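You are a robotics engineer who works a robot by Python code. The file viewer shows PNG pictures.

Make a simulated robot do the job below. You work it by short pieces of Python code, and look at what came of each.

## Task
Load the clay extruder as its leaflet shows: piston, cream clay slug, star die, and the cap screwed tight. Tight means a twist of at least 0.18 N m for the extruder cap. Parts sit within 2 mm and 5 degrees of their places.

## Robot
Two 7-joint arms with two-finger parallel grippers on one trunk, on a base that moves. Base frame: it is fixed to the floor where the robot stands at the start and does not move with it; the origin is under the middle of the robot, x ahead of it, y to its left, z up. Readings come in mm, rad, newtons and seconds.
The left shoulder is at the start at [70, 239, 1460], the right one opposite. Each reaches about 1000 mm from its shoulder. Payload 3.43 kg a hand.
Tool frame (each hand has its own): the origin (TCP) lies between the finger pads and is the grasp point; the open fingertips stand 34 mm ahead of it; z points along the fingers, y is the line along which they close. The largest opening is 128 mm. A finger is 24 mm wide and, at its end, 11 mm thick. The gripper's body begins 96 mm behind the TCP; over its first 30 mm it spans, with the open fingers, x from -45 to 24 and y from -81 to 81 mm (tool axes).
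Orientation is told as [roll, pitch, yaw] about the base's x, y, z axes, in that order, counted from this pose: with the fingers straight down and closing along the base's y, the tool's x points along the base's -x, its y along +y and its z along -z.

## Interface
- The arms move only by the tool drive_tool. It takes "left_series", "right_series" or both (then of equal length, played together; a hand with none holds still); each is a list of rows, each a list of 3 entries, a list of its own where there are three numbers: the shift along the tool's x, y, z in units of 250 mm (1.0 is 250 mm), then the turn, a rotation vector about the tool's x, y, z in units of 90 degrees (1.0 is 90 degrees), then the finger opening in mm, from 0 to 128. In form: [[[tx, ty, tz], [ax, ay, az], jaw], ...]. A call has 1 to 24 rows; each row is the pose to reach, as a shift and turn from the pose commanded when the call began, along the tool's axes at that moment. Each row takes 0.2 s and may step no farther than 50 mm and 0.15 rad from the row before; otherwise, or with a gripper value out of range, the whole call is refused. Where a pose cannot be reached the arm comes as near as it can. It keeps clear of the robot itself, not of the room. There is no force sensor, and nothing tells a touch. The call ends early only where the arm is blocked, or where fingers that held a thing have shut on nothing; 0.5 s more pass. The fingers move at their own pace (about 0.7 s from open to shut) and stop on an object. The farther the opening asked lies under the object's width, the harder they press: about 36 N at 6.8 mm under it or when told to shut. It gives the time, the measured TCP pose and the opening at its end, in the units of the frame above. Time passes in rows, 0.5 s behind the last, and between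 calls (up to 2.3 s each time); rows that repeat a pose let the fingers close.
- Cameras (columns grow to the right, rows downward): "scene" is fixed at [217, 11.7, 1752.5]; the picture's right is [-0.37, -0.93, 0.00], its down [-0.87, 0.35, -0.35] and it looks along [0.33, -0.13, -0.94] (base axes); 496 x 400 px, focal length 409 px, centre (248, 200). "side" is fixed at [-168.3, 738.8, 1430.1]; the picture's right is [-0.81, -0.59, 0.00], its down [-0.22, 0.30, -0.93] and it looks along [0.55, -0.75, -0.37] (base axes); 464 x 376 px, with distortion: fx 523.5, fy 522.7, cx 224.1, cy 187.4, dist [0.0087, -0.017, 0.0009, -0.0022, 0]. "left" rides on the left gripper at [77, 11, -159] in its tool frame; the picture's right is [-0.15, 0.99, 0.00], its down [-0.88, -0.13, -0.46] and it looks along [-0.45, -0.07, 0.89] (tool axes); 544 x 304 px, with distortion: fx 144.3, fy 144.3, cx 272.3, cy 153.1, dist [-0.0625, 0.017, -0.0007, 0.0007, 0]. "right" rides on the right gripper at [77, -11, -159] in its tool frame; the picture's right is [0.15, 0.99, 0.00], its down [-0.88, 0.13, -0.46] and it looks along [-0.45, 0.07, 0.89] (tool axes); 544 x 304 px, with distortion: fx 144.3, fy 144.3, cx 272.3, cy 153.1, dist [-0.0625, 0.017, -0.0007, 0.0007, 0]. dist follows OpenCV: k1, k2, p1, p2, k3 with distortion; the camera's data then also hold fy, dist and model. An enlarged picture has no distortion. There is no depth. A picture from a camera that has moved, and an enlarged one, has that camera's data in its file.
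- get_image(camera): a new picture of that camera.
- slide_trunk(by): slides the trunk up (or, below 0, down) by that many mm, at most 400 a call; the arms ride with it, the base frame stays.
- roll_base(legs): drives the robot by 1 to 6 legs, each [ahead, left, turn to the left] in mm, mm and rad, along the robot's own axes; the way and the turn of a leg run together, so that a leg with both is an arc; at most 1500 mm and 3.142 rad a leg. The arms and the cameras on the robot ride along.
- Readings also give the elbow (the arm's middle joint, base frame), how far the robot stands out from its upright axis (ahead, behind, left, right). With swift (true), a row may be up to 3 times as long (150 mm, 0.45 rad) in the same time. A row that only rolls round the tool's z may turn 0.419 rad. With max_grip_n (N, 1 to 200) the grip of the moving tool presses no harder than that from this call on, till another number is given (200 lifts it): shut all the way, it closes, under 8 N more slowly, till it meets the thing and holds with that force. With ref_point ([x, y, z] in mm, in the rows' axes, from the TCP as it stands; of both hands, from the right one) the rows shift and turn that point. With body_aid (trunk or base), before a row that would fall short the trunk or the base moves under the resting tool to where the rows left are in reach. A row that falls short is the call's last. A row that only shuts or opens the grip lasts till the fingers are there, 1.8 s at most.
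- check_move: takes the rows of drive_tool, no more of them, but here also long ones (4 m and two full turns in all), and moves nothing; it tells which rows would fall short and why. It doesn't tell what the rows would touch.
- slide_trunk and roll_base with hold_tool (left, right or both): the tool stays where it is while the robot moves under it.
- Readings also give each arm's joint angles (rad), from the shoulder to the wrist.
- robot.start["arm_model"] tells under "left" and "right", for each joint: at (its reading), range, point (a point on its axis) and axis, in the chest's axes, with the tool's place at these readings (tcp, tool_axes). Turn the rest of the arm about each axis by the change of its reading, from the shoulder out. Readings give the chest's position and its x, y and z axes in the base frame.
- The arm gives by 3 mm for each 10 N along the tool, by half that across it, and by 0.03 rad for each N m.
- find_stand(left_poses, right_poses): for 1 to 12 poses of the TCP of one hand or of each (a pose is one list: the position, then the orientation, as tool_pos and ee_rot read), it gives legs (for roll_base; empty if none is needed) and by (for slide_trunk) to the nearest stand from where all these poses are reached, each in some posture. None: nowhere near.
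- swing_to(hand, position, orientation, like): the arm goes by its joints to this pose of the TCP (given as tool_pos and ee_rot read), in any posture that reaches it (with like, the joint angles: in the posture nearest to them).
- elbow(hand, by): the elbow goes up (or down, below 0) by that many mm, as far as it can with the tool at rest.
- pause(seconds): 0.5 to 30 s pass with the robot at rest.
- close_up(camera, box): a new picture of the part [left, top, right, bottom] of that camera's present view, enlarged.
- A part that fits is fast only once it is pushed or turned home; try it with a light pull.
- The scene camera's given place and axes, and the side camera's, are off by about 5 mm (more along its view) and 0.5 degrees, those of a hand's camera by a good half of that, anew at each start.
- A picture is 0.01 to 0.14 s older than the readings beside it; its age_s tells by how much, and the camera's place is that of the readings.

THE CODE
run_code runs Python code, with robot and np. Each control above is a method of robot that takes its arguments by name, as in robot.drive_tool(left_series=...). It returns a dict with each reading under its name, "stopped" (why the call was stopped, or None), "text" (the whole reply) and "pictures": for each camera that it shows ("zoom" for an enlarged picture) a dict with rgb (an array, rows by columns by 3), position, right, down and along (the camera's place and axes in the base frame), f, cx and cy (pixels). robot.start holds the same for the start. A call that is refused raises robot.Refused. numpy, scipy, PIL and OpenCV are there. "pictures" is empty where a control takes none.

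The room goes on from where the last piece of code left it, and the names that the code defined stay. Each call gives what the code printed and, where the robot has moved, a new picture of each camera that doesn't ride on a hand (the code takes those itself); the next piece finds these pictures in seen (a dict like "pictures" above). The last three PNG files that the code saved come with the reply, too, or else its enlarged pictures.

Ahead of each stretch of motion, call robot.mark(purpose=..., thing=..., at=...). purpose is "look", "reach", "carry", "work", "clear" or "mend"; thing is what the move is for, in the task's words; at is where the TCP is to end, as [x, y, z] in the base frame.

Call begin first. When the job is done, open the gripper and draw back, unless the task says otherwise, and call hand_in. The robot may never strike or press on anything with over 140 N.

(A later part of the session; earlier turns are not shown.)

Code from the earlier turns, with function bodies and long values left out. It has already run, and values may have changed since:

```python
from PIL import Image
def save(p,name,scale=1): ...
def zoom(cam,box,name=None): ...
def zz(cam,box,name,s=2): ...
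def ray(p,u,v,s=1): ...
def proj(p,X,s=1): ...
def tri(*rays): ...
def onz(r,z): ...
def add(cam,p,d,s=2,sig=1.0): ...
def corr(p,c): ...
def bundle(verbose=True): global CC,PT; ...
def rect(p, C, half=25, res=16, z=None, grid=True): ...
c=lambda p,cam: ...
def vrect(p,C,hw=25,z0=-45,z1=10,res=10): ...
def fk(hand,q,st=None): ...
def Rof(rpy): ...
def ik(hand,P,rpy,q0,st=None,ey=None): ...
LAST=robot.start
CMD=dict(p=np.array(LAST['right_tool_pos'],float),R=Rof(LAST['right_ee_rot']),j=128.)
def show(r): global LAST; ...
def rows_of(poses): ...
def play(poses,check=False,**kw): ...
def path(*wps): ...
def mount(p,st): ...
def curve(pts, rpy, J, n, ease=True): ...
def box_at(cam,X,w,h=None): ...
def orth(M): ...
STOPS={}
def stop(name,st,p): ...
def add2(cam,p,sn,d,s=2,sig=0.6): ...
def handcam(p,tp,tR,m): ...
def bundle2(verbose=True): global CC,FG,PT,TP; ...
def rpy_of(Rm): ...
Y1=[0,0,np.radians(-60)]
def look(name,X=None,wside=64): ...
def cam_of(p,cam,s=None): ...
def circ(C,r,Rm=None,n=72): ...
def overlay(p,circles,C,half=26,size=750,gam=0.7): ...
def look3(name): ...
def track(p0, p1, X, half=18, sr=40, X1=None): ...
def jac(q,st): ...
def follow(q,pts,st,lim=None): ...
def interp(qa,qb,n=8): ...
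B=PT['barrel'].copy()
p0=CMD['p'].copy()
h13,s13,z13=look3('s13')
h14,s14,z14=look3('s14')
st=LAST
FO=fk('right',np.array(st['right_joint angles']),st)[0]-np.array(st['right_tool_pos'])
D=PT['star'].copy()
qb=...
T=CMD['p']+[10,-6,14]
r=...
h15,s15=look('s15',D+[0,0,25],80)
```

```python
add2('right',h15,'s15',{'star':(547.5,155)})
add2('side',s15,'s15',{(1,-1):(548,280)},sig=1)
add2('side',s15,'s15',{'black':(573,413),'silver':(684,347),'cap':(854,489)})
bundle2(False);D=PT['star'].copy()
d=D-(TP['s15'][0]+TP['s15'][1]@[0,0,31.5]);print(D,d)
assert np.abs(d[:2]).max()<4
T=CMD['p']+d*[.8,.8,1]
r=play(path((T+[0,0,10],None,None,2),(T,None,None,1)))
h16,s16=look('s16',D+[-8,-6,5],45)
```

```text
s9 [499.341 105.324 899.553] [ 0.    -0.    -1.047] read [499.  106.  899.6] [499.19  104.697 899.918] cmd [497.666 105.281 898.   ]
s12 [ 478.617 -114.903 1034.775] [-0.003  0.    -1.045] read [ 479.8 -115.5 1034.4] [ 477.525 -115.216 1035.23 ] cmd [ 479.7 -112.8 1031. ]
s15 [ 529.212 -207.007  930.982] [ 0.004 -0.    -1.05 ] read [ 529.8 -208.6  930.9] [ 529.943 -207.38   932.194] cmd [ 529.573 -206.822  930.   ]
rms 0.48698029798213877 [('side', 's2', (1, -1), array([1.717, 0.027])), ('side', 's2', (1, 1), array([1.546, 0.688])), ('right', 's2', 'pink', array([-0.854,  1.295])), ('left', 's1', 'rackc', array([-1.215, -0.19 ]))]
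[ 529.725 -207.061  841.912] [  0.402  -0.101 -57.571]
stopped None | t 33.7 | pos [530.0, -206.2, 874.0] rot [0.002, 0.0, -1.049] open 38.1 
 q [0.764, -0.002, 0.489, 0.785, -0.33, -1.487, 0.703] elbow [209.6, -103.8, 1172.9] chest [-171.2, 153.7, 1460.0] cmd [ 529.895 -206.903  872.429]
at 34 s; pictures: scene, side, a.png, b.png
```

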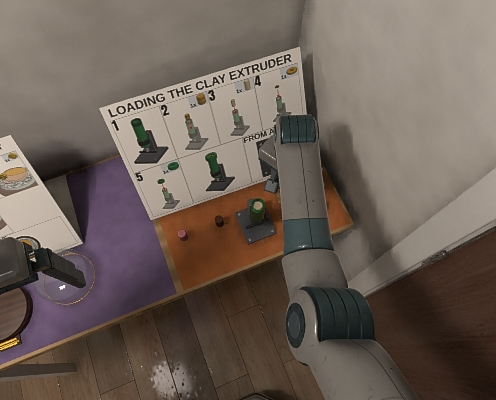

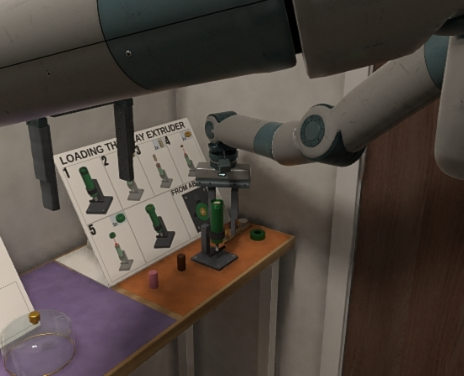

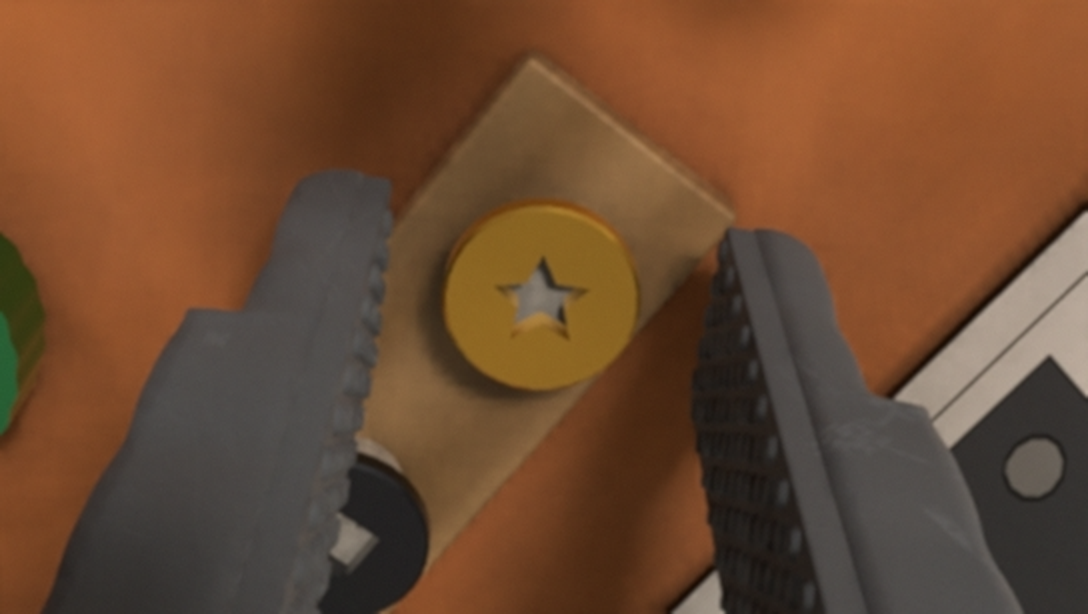

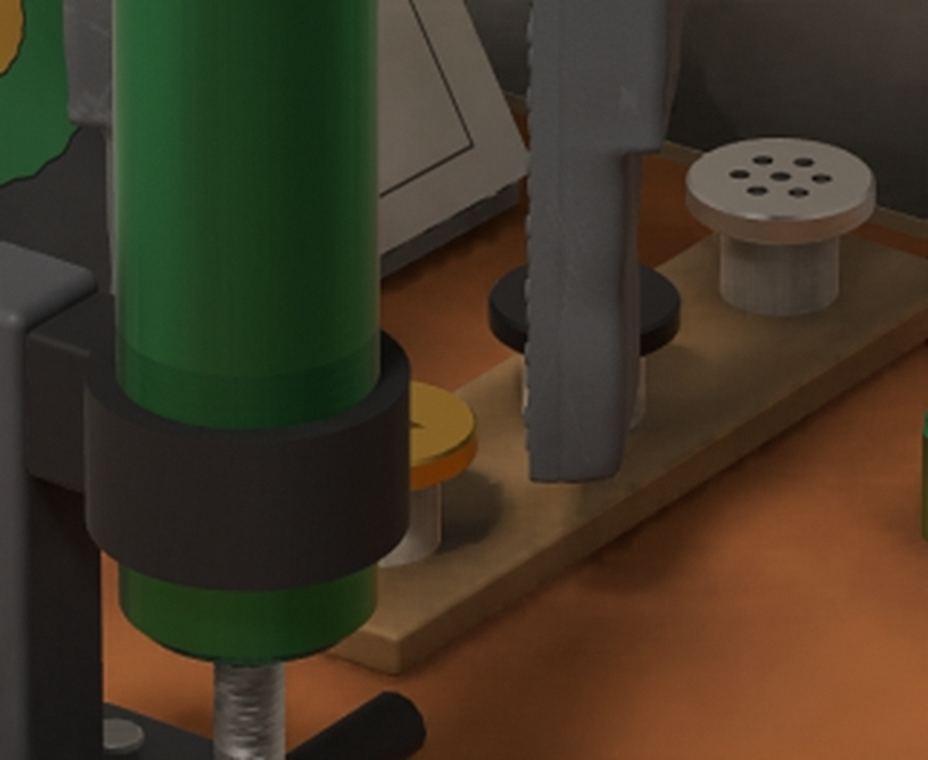

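```python
add2('right',h16,'s16',{'star':(541.5,302)})
add2('side',s16,'s16',{(1,-1):(531,481)},sig=.6)
add2('side',s16,'s16',{'silver':(780,176)})
bundle2(False);D=PT['star'].copy()
print(D,TP['s16'][1].T@(D-TP['s16'][0]),FG)
V=[cam_of(h16,'right','s16'),cam_of(s16,'side')]
def padline(s,sy,o): return np.array([TP[s][0]+TP[s][1]@np.array([x,sy*(o/2+FG[1]),34+FG[2]]) for x in np.linspace(-11.2,11.2,12)])
cs=[(circ(D-[0,0,.4],11.9),(255,0,0)),(circ(D-[0,0,3.2],11.9),(0,0,255)),(padline('s16',1,38.1),(0,255,255)),(padline('s16',-1,38.1),(0,255,255))]
Image.fromarray(np.hstack([overlay(p,cs,D,30,800) for p in V])).save('c.png')
```

```text
s12 [ 478.598 -114.932 1034.746] [-0.003  0.    -1.045] read [ 479.8 -115.5 1034.4] [ 477.525 -115.216 1035.23 ] cmd [ 479.7 -112.8 1031. ]
s15 [ 529.191 -207.085  930.927] [ 0.004 -0.    -1.05 ] read [ 529.8 -208.6  930.9] [ 529.943 -207.38   932.194] cmd [ 529.573 -206.822  930.   ]
s16 [ 529.544 -206.142  875.142] [ 0.001 -0.001 -1.049] read [ 530.  -206.2  874. ] [ 528.77  -206.67   875.623] cmd [ 529.895 -206.903  872.429]
rms 0.4903647105308089 [('side', 's2', (1, -1), array([1.73, 0.03])), ('side', 's2', (1, 1), array([1.532, 0.678])), ('right', 's2', 'pink', array([-0.866,  1.323])), ('left', 's1', 'rackc', array([-1.223, -0.196]))]
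[ 529.719 -207.167  841.781] [-0.931 -0.406 33.362] [-0.651  0.856  0.074]
at 34 s; pictures: c.png
```

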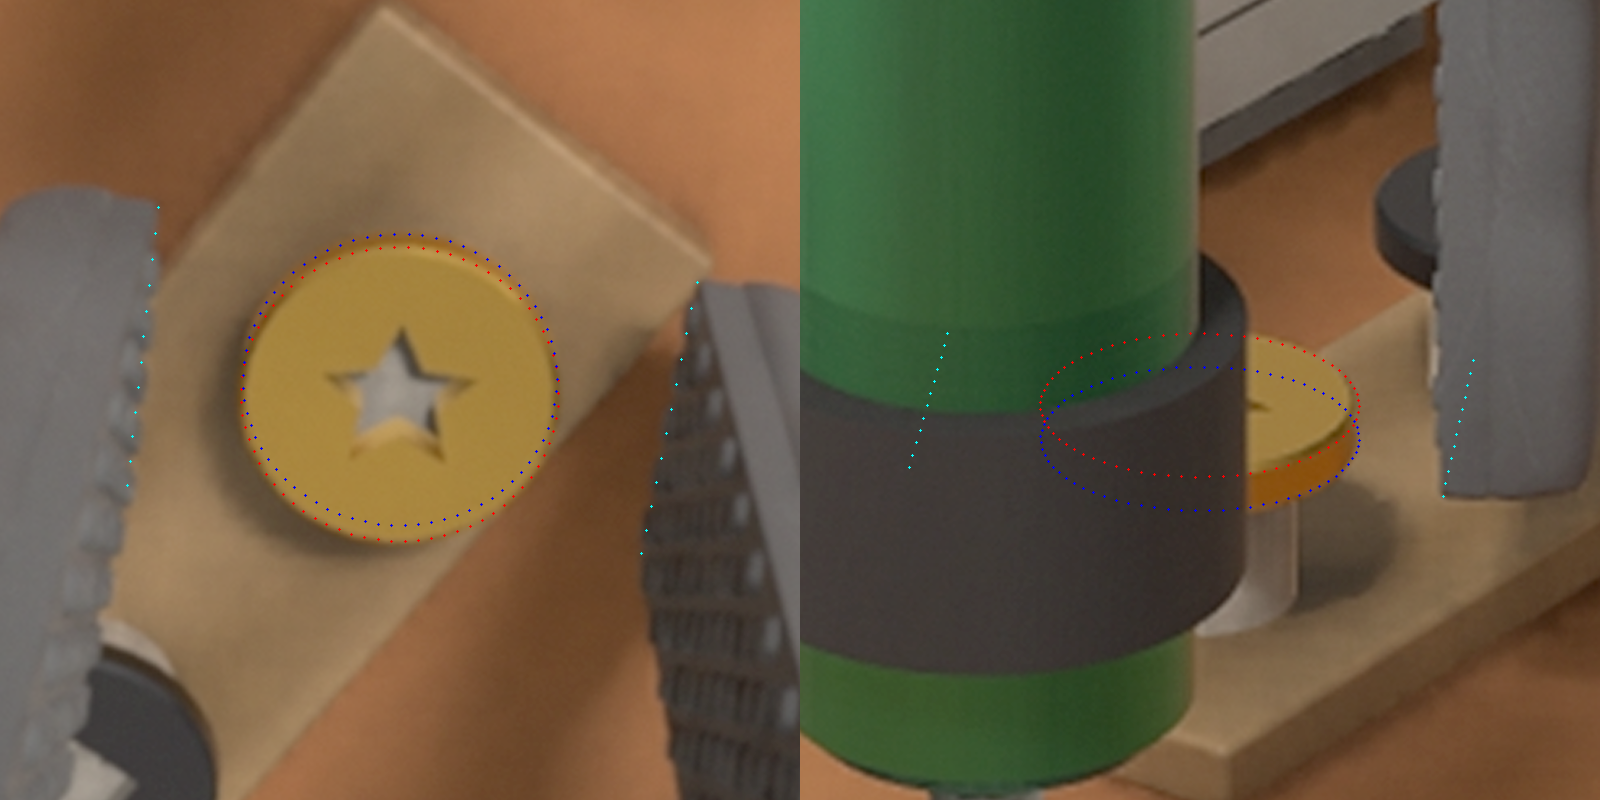

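```python
T=CMD['p']+[0,-0.4,-2.2]
r=play(path((T,None,31,1),(T,None,0,1)),max_grip_n=10)
h17,s17=look('s17',D+[-8,-6,5],45)
```

```text
stopped None | t 35.1 | pos [530.8, -207.3, 873.0] rot [-0.003, 0.003, -1.05] open 23.2 
 q [0.771, 0.003, 0.489, 0.763, -0.33, -1.478, 0.707] elbow [213.1, -105.8, 1172.8] chest [-171.3, 153.8, 1460.1] cmd [ 529.895 -207.303  870.229]
at 35 s; pictures: scene, side, a.png, b.png
```

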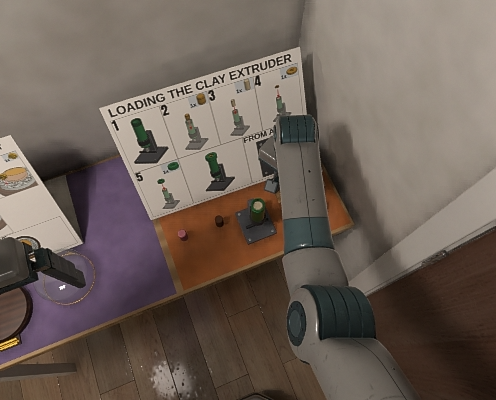

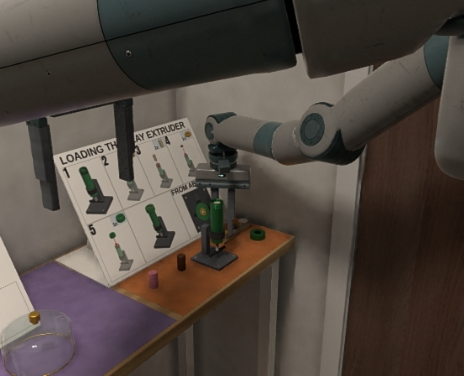

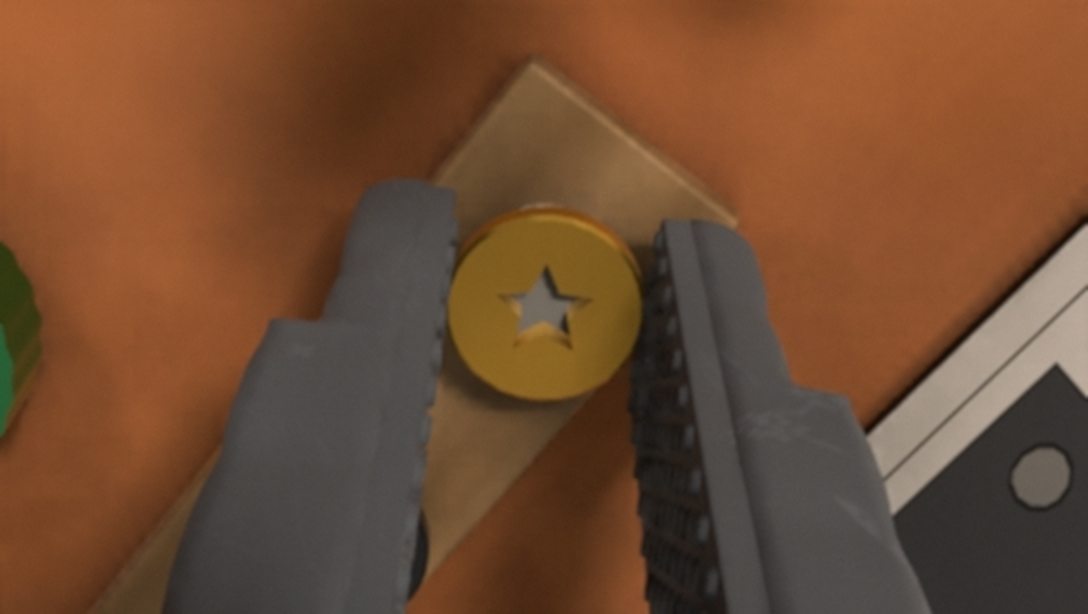

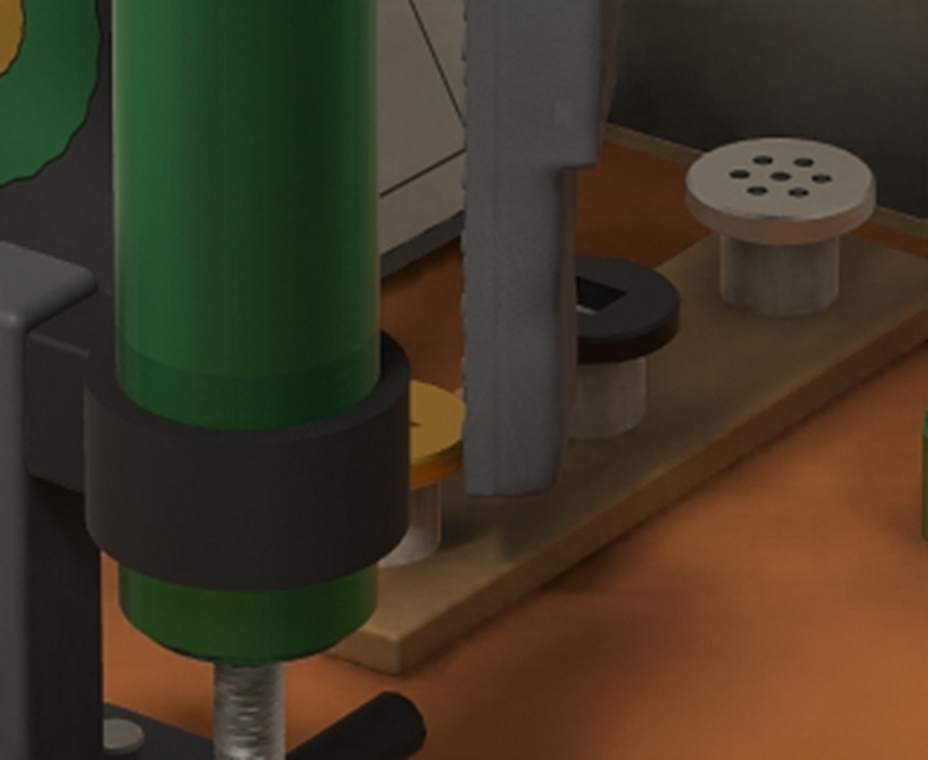

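```python
STOPS.pop('s17',None)
p0=CMD['p'].copy();Bc=[479.2,-113.8]
pl=curve([[p0[0],p0[1],1000],[p0[0]-8,p0[1]+15,1030],[Bc[0],Bc[1],1024],[Bc[0],Bc[1],1010]],None,None,10)
for p,_,_ in pl: print(p,round(np.hypot(*(p-B)[:2])))
play(pl,check=True)
robot.mark(purpose='carry',thing='star die',at=[B[0],B[1],1004])
r=play(pl);print(r['stands out'])
h18,s18,z18=look3('s18');save(h18,'a.png',2);save(s18,'b.png',2);save(z18,'c.png',2)
```

```text
[ 529.854 -207.226  884.485] 105
[ 529.619 -206.787  904.08 ] 105
[ 528.902 -205.452  927.639] 103
[ 527.139 -202.181  953.645] 99
[ 523.262 -195.002  979.973] 91
[ 515.768 -181.157 1002.437] 75
[ 504.993 -161.285 1015.441] 53
[ 493.914 -140.876 1019.219] 30
[ 484.628 -123.784 1017.285] 10
[ 479.2 -113.8 1010. ] 1
10 every row is in reach
stopped None | t 37.8 | pos [477.4, -116.3, 1009.1] rot [-0.003, 0.001, -1.05] open 23.2 
 q [0.649, -0.215, 0.386, 1.443, -0.431, -1.974, 0.667] elbow [170.0, -8.0, 1142.7] chest [-171.3, 154.2, 1460.0] cmd [ 479.2 -113.8 1010. ]
[726.0, 299.0, 504.0, 318.0]
at 38 s; pictures: scene, side, a.png, b.png, c.png
```

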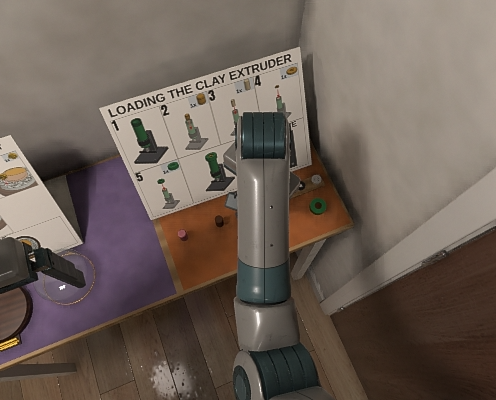

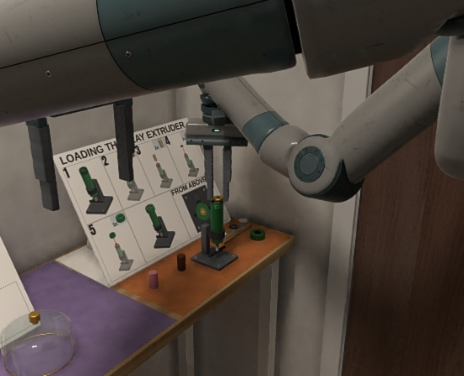

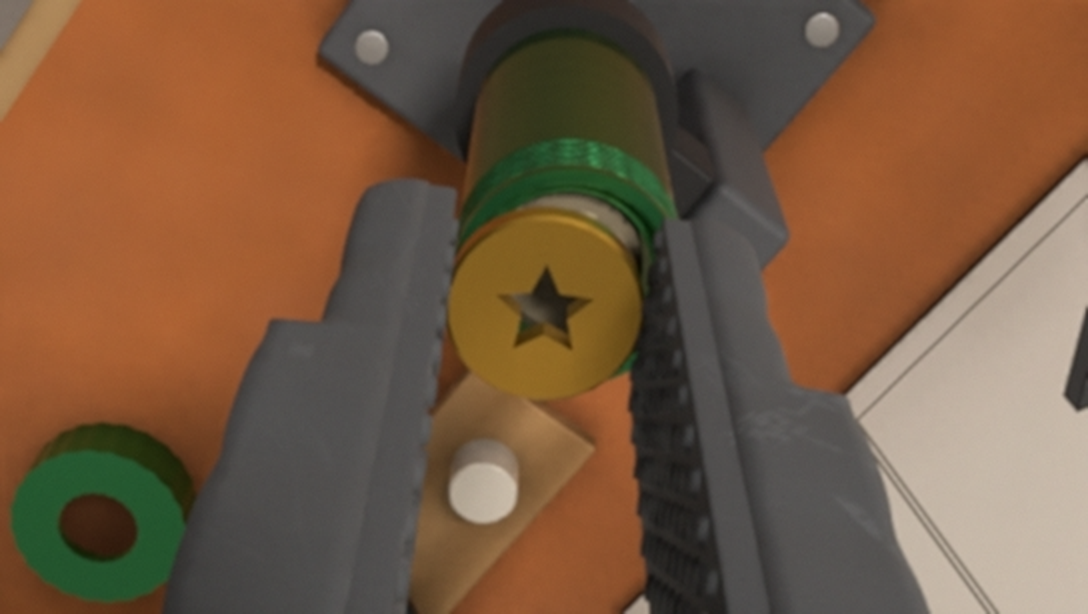

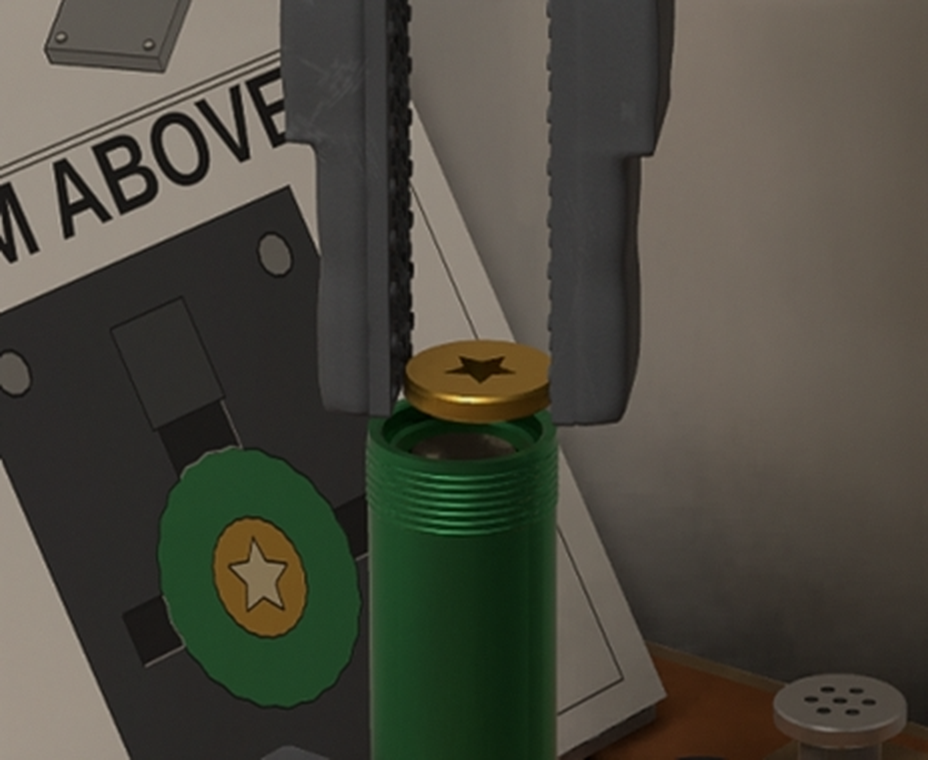

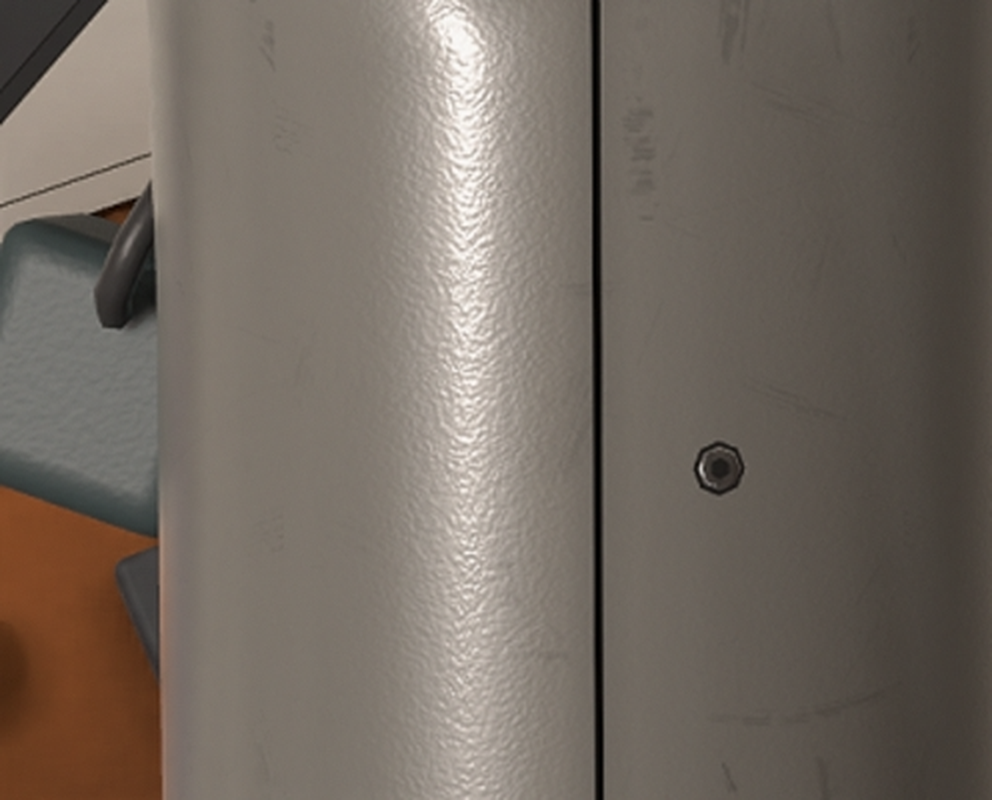

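```python
add2('right',h18,'s18',{'b3':(371,47),'b1':(821,30),'cap':(98,527)})
add2('side',s18,'s18',{(1,1):(390,417),(1,-1):(553,424)},sig=1)
bundle2(False)
def diecheck(h,s,sn,uvh,uvs):
    global B
    V=[cam_of(h,'right',sn),cam_of(s,'side')];B=PT['barrel'].copy()
    X,e=tri(ray(V[0],*uvh,2),ray(V[1],*uvs,2));print(X,e,'rel',X-B,'tool',TP[sn][1].T@(X-TP[sn][0]))
    cs=[(circ(B,14.5),(255,0,0)),(circ(B,12.4),(255,0,0)),(circ(X-[0,0,.3],11.9),(0,255,255)),(circ(X-[0,0,3.2],11.9),(0,0,255))]
    Image.fromarray(np.hstack([overlay(p,cs,B+[0,0,4],20,800) for p in V])).save('c.png');return X
X=diecheck(h18,s18,'s18',(545,311),(480,368))
```

```text
s15 [ 529.158 -207.073  930.859] [ 0.004 -0.    -1.05 ] read [ 529.8 -208.6  930.9] [ 529.943 -207.38   932.194] cmd [ 529.573 -206.822  930.   ]
s16 [ 529.52  -206.134  875.053] [ 0.001 -0.001 -1.049] read [ 530.  -206.2  874. ] [ 528.77  -206.67   875.623] cmd [ 529.895 -206.903  872.429]
s18 [ 477.18  -116.086 1010.299] [-0.002  0.001 -1.049] read [ 477.4 -116.3 1009.1] [ 476.119 -115.853 1009.543] cmd [ 479.2 -113.8 1010. ]
rms 0.48576332288707663 [('side', 's2', (1, -1), array([1.764, 0.049])), ('side', 's2', (1, 1), array([1.539, 0.698])), ('right', 's2', 'pink', array([-0.888,  1.336])), ('left', 's1', 'rackc', array([-1.227, -0.189]))]
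[ 477.592 -116.8    979.832] [0.09, 0.09] rel [-2.202 -1.833  9.982] tool [-0.841  0.066 30.466]
at 38 s; pictures: c.png
```

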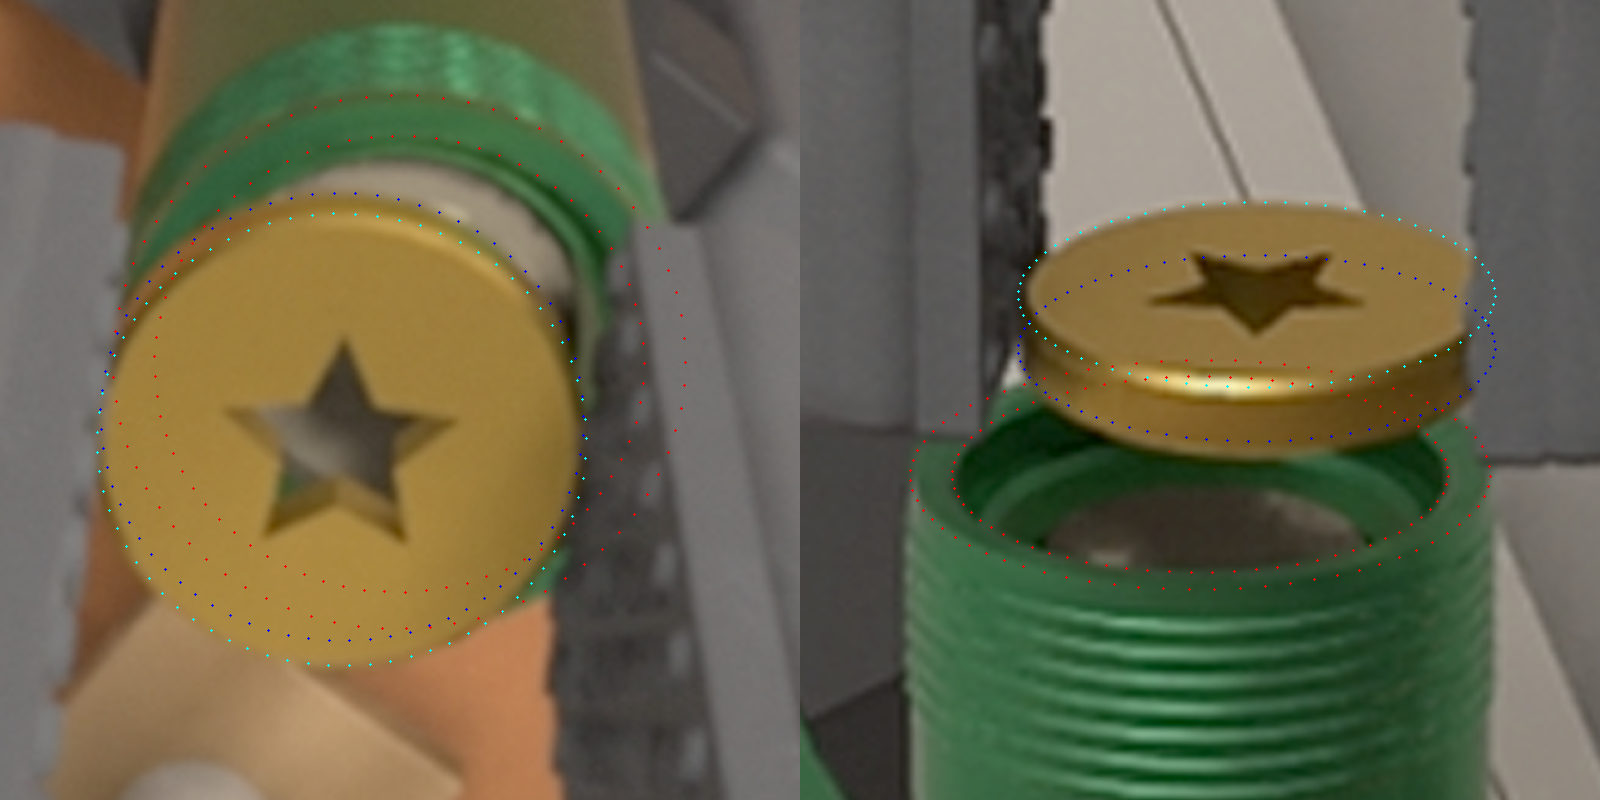

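```python
p0=CMD['p'].copy()
r=play(path((p0+[1.9,1.4,-4.6],None,None,2)))
h19,s19,z19=look3('s19');save(h19,'a.png',2);save(s19,'b.png',2)
def auto(sn,h,s,ref,hr,sr_,feats,pads,dp):
    # carry features from a reference stop to a new one by template matching
    TP[sn]=(TP[ref][0]+dp,TP[ref][1]);Hr=cam_of(hr,'right',ref);Hn=cam_of(h,'right',sn);Sr=cam_of(sr_,'side');Sn=cam_of(s,'side')
    for k in feats:
        u,m=track(Hr,Hn,PT[k],12,20);print(k,u*2,round(m,2))
        if m>.8: add2('right',h,sn,{k:u},s=1)
    for k in pads:
        W=TP[ref][0]+TP[ref][1]@np.array([k[0]*(12+FG[0]),k[1]*(STOPS[ref]['o']/2+FG[1]),34+FG[2]])
        u,m=track(Sr,Sn,W+[0,0,20],30,15,W+[0,0,20]+dp);u=u-proj(Sn,W+[0,0,20]+dp)[0]+proj(Sn,W+dp)[0];print(k,u*2,round(m,2))
auto('s19',h19,s19,'s18',h18,s18,['b3','b1','cap'],[],np.array([1.9,1.4,-4.6]))
u,m=track(cam_of(s18,'side'),cam_of(s19,'side'),X,12,15,X+[1.9,1.4,-4.6]);print(u*2,m)
```

```text
stopped None | t 39.2 | pos [479.3, -114.0, 1004.1] rot [-0.003, 0.001, -1.05] open 23.2 
 q [0.649, -0.218, 0.386, 1.428, -0.429, -1.96, 0.674] elbow [171.8, -6.6, 1145.5] chest [-171.4, 154.3, 1460.0] cmd [ 481.1 -112.4 1005.4]
b3 [351.512  62.2  ] 1.0
b1 [806.948  44.619] 0.99
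cap [ 77.368 544.328] 0.95
[458.26  402.702] 0.9931776523590088
at 39 s; pictures: scene, side, a.png, b.png
```

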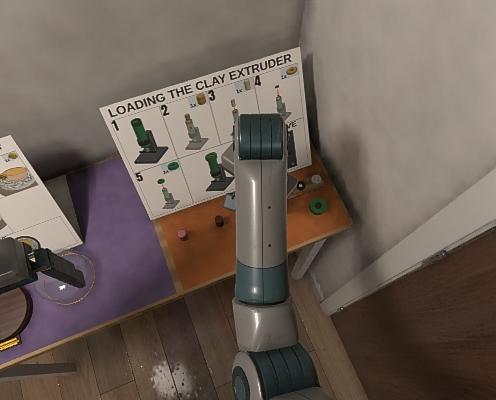

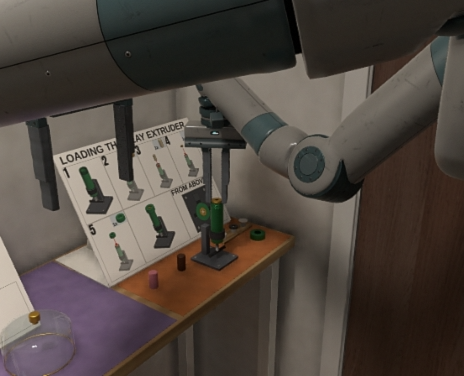

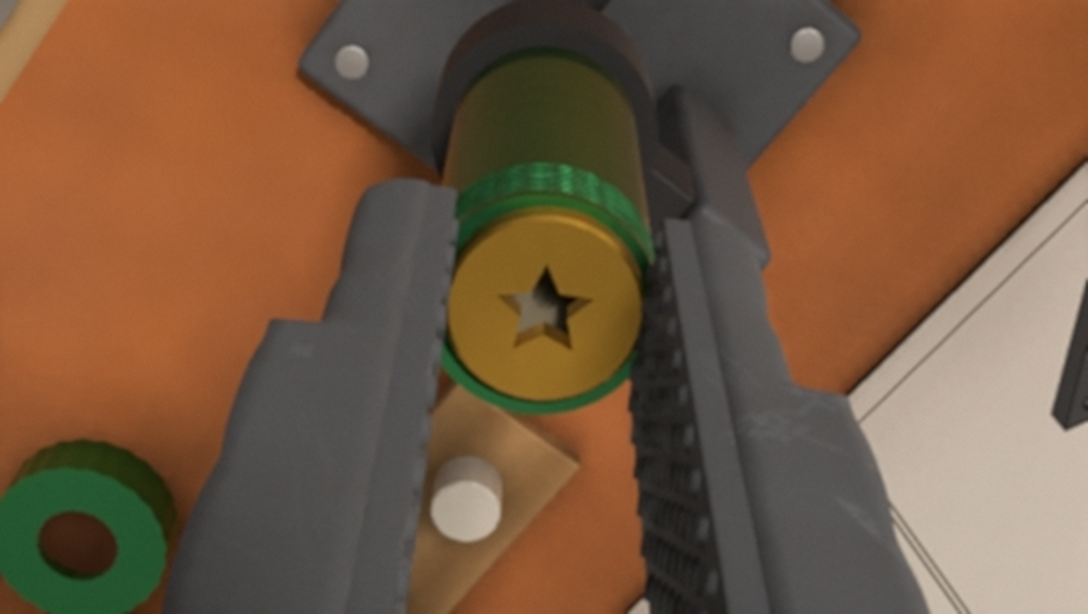

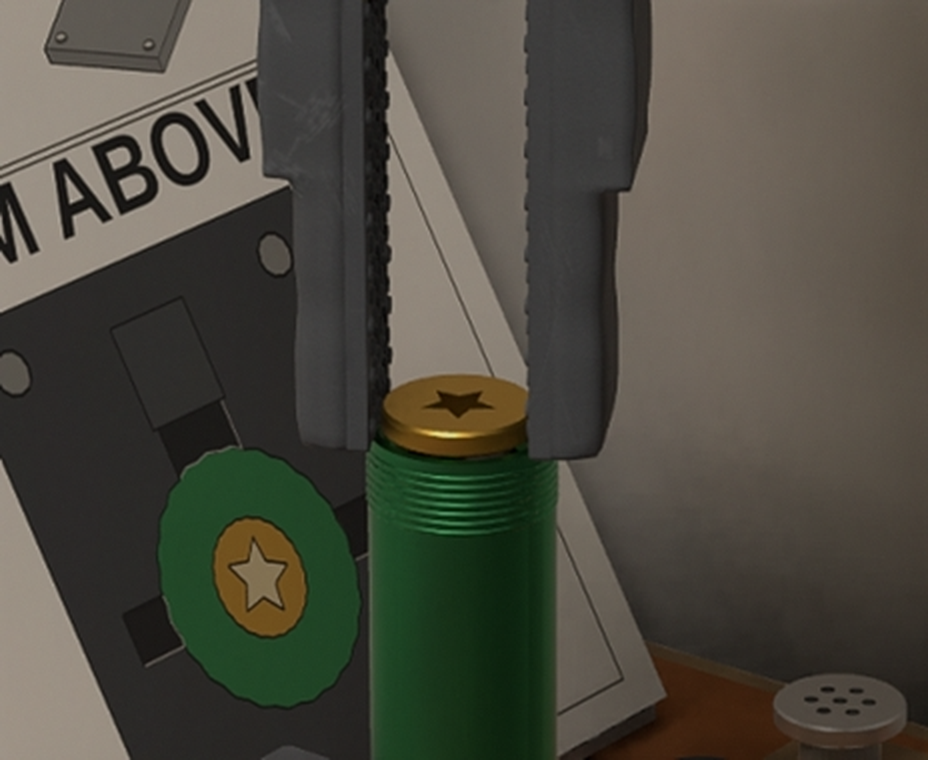

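```python
dv=u*2-[480,368]
add2('side',s19,'s19',{(1,1):dv+(390,417),(1,-1):dv+(553,424)},sig=1)
bundle2(False)
X=diecheck(h19,s19,'s19',(545,311),u*2)
```

```text
s16 [ 529.535 -206.13   875.   ] [ 0.001 -0.001 -1.049] read [ 530.  -206.2  874. ] [ 528.77  -206.67   875.623] cmd [ 529.895 -206.903  872.429]
s18 [ 477.201 -116.088 1010.232] [-0.002  0.001 -1.049] read [ 477.4 -116.3 1009.1] [ 476.119 -115.853 1009.543] cmd [ 479.2 -113.8 1010. ]
s19 [ 478.996 -112.76  1005.188] [-0.003  0.001 -1.049] read [ 479.3 -114.  1004.1] [ 479.092 -111.551 1004.913] cmd [ 481.1 -112.4 1005.4]
rms 0.48183722189858297 [('side', 's2', (1, -1), array([1.789, 0.052])), ('side', 's2', (1, 1), array([1.549, 0.686])), ('right', 's2', 'pink', array([-0.894,  1.347])), ('left', 's1', 'rackc', array([-1.23 , -0.184]))]
[ 479.37  -113.502  974.685] [0.05, 0.05] rel [-0.451  1.469  4.907] tool [-0.864  0.036 30.502]
at 39 s; pictures: c.png
```

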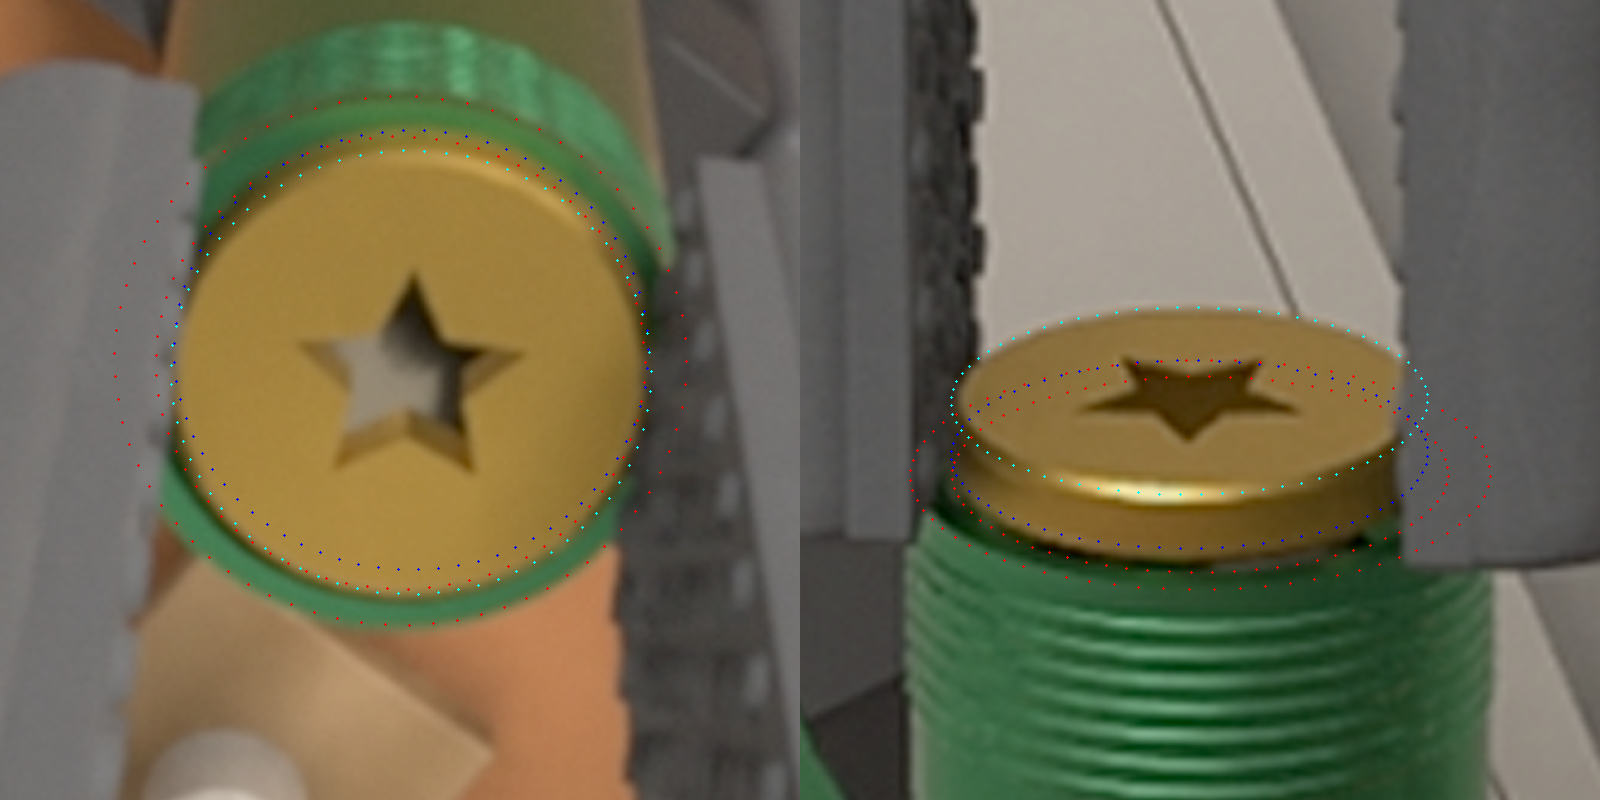

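```python
def diestep(sn,dp,n=2):
    global X
    dp=np.array(dp,float);r=play(path((CMD['p']+dp,None,None,n)))
    h,s,z=look3(sn);save(s,'b.png',2)
    dd=CMD['p']-STOPS['s18']['cmd'][0]
    auto(sn,h,s,'s18',h18,s18,['b3','b1','cap'],[],dd)
    X18,_=tri(ray(cam_of(h18,'right','s18'),545,311,2),ray(cam_of(s18,'side'),480,368,2))
    u,m=track(cam_of(s18,'side'),cam_of(s,'side'),X18,12,15,X18+dd);dv=u*2-proj(cam_of(s18,'side'),X18,2)[0]
    add2('side',s,sn,{(1,1):dv+(390,417),(1,-1):dv+(553,424)},sig=1)
    bundle2(False);X=diecheck(h,s,sn,(545,311),dv+(480,368));return h,s
h20,s20=diestep('s20',[0.4,-1.1,-0.5])
```

```text
stopped None | t 40.0 | pos [480.7, -113.6, 1004.2] rot [-0.003, 0.001, -1.05] open 23.2 
 q [0.651, -0.216, 0.387, 1.424, -0.429, -1.958, 0.674] elbow [169.1, -10.9, 1144.3] chest [-171.4, 154.3, 1460.0] cmd [ 481.5 -113.5 1004.9]
b3 [349.297  56.779] 1.0
b1 [805.512  39.601] 1.0
cap [ 76.347 541.083] 0.96
s18 [ 477.216 -116.126 1010.2  ] [-0.002  0.    -1.049] read [ 477.4 -116.3 1009.1] [ 476.119 -115.853 1009.543] cmd [ 479.2 -113.8 1010. ]
s19 [ 479.01  -112.799 1005.156] [-0.003  0.001 -1.049] read [ 479.3 -114.  1004.1] [ 479.092 -111.551 1004.913] cmd [ 481.1 -112.4 1005.4]
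s20 [ 479.877 -113.427 1005.3  ] [-0.002  0.001 -1.05 ] read [ 480.7 -113.6 1004.2] [ 479.348 -114.203 1005.702] cmd [ 481.5 -113.5 1004.9]
rms 0.4769007666318218 [('side', 's2', (1, -1), array([1.806, 0.055])), ('side', 's2', (1, 1), array([1.555, 0.684])), ('right', 's2', 'pink', array([-0.905,  1.351])), ('left', 's1', 'rackc', array([-1.233, -0.183]))]
[ 480.304 -114.131  974.772] [0.11, 0.11] rel [0.47  0.876 5.027] tool [-0.867  0.094 30.526]
at 40 s; pictures: scene, side, b.png, c.png
```

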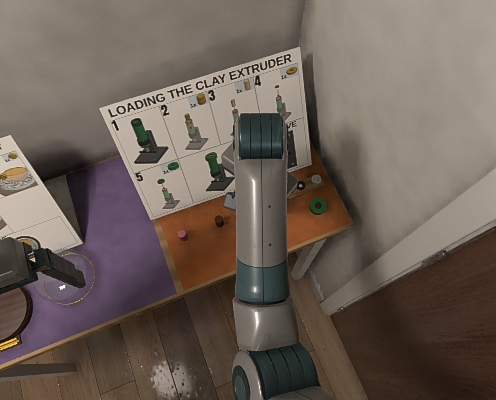

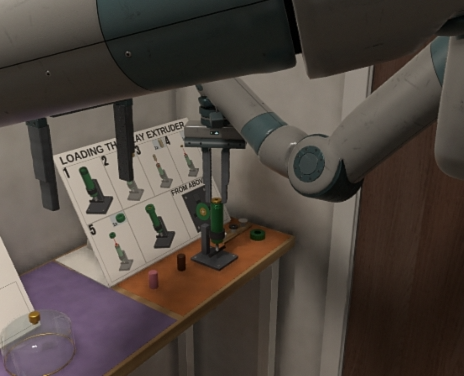

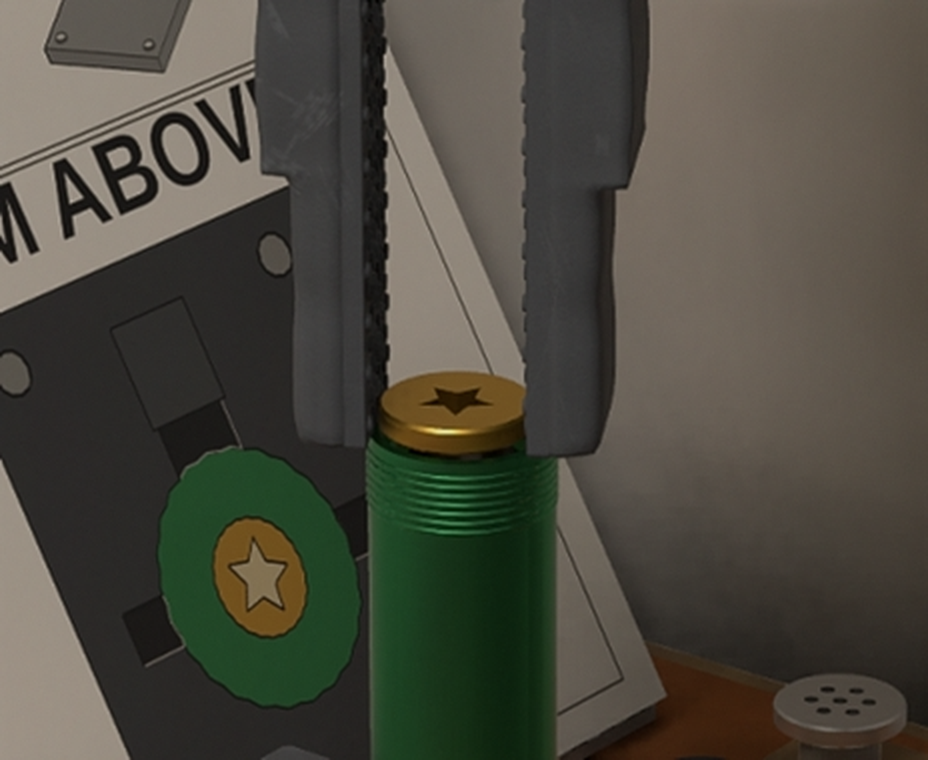

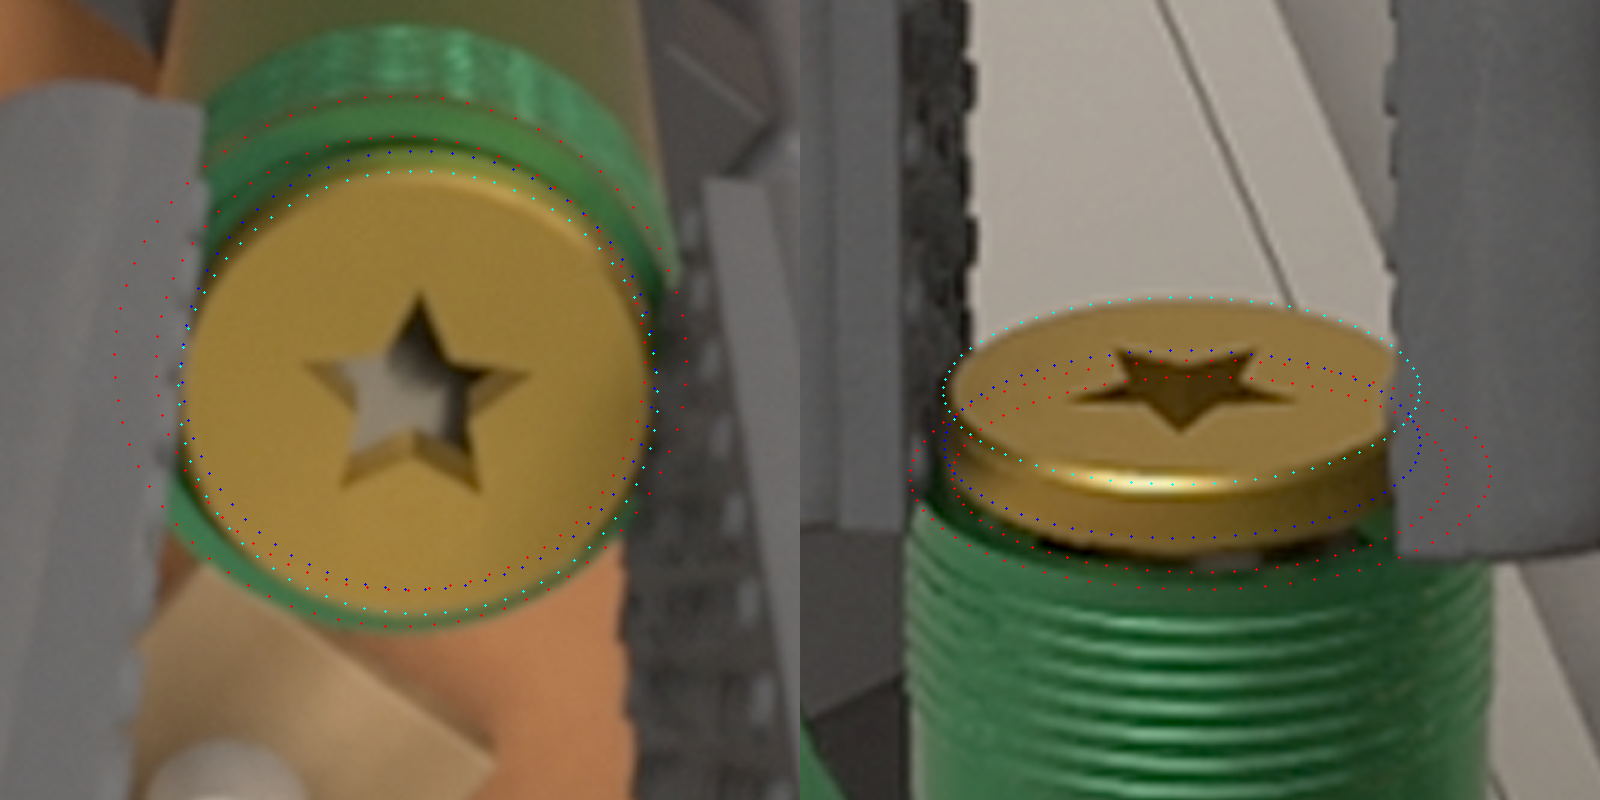

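```python
h21,s21=diestep('s21',[-0.4,-0.8,-1.3])
```

```text
stopped None | t 40.6 | pos [481.0, -114.8, 1003.4] rot [-0.003, 0.001, -1.05] open 23.2 
 q [0.649, -0.215, 0.387, 1.424, -0.428, -1.957, 0.674] elbow [169.1, -10.9, 1144.3] chest [-171.4, 154.3, 1460.0] cmd [ 481.1 -114.3 1003.6]
b3 [353.116  54.521] 1.0
b1 [810.685  36.826] 1.0
cap [ 78.917 540.066] 0.96
s19 [ 479.034 -112.811 1005.134] [-0.003  0.001 -1.049] read [ 479.3 -114.  1004.1] [ 479.092 -111.551 1004.913] cmd [ 481.1 -112.4 1005.4]
s20 [ 479.901 -113.44  1005.278] [-0.002  0.001 -1.05 ] read [ 480.7 -113.6 1004.2] [ 479.348 -114.203 1005.702] cmd [ 481.5 -113.5 1004.9]
s21 [ 479.667 -114.579 1004.512] [-0.002  0.002 -1.05 ] read [ 481.  -114.8 1003.4] [ 478.96  -114.65  1005.109] cmd [ 481.1 -114.3 1003.6]
rms 0.47145410810851246 [('side', 's2', (1, -1), array([1.819, 0.062])), ('side', 's2', (1, 1), array([1.559, 0.686])), ('right', 's2', 'pink', array([-0.912,  1.356])), ('left', 's1', 'rackc', array([-1.234, -0.181]))]
[ 480.099 -115.283  973.955] [0.1, 0.1] rel [ 0.243 -0.266  4.231] tool [-0.881  0.091 30.556]
at 41 s; pictures: scene, side, b.png, c.png
```

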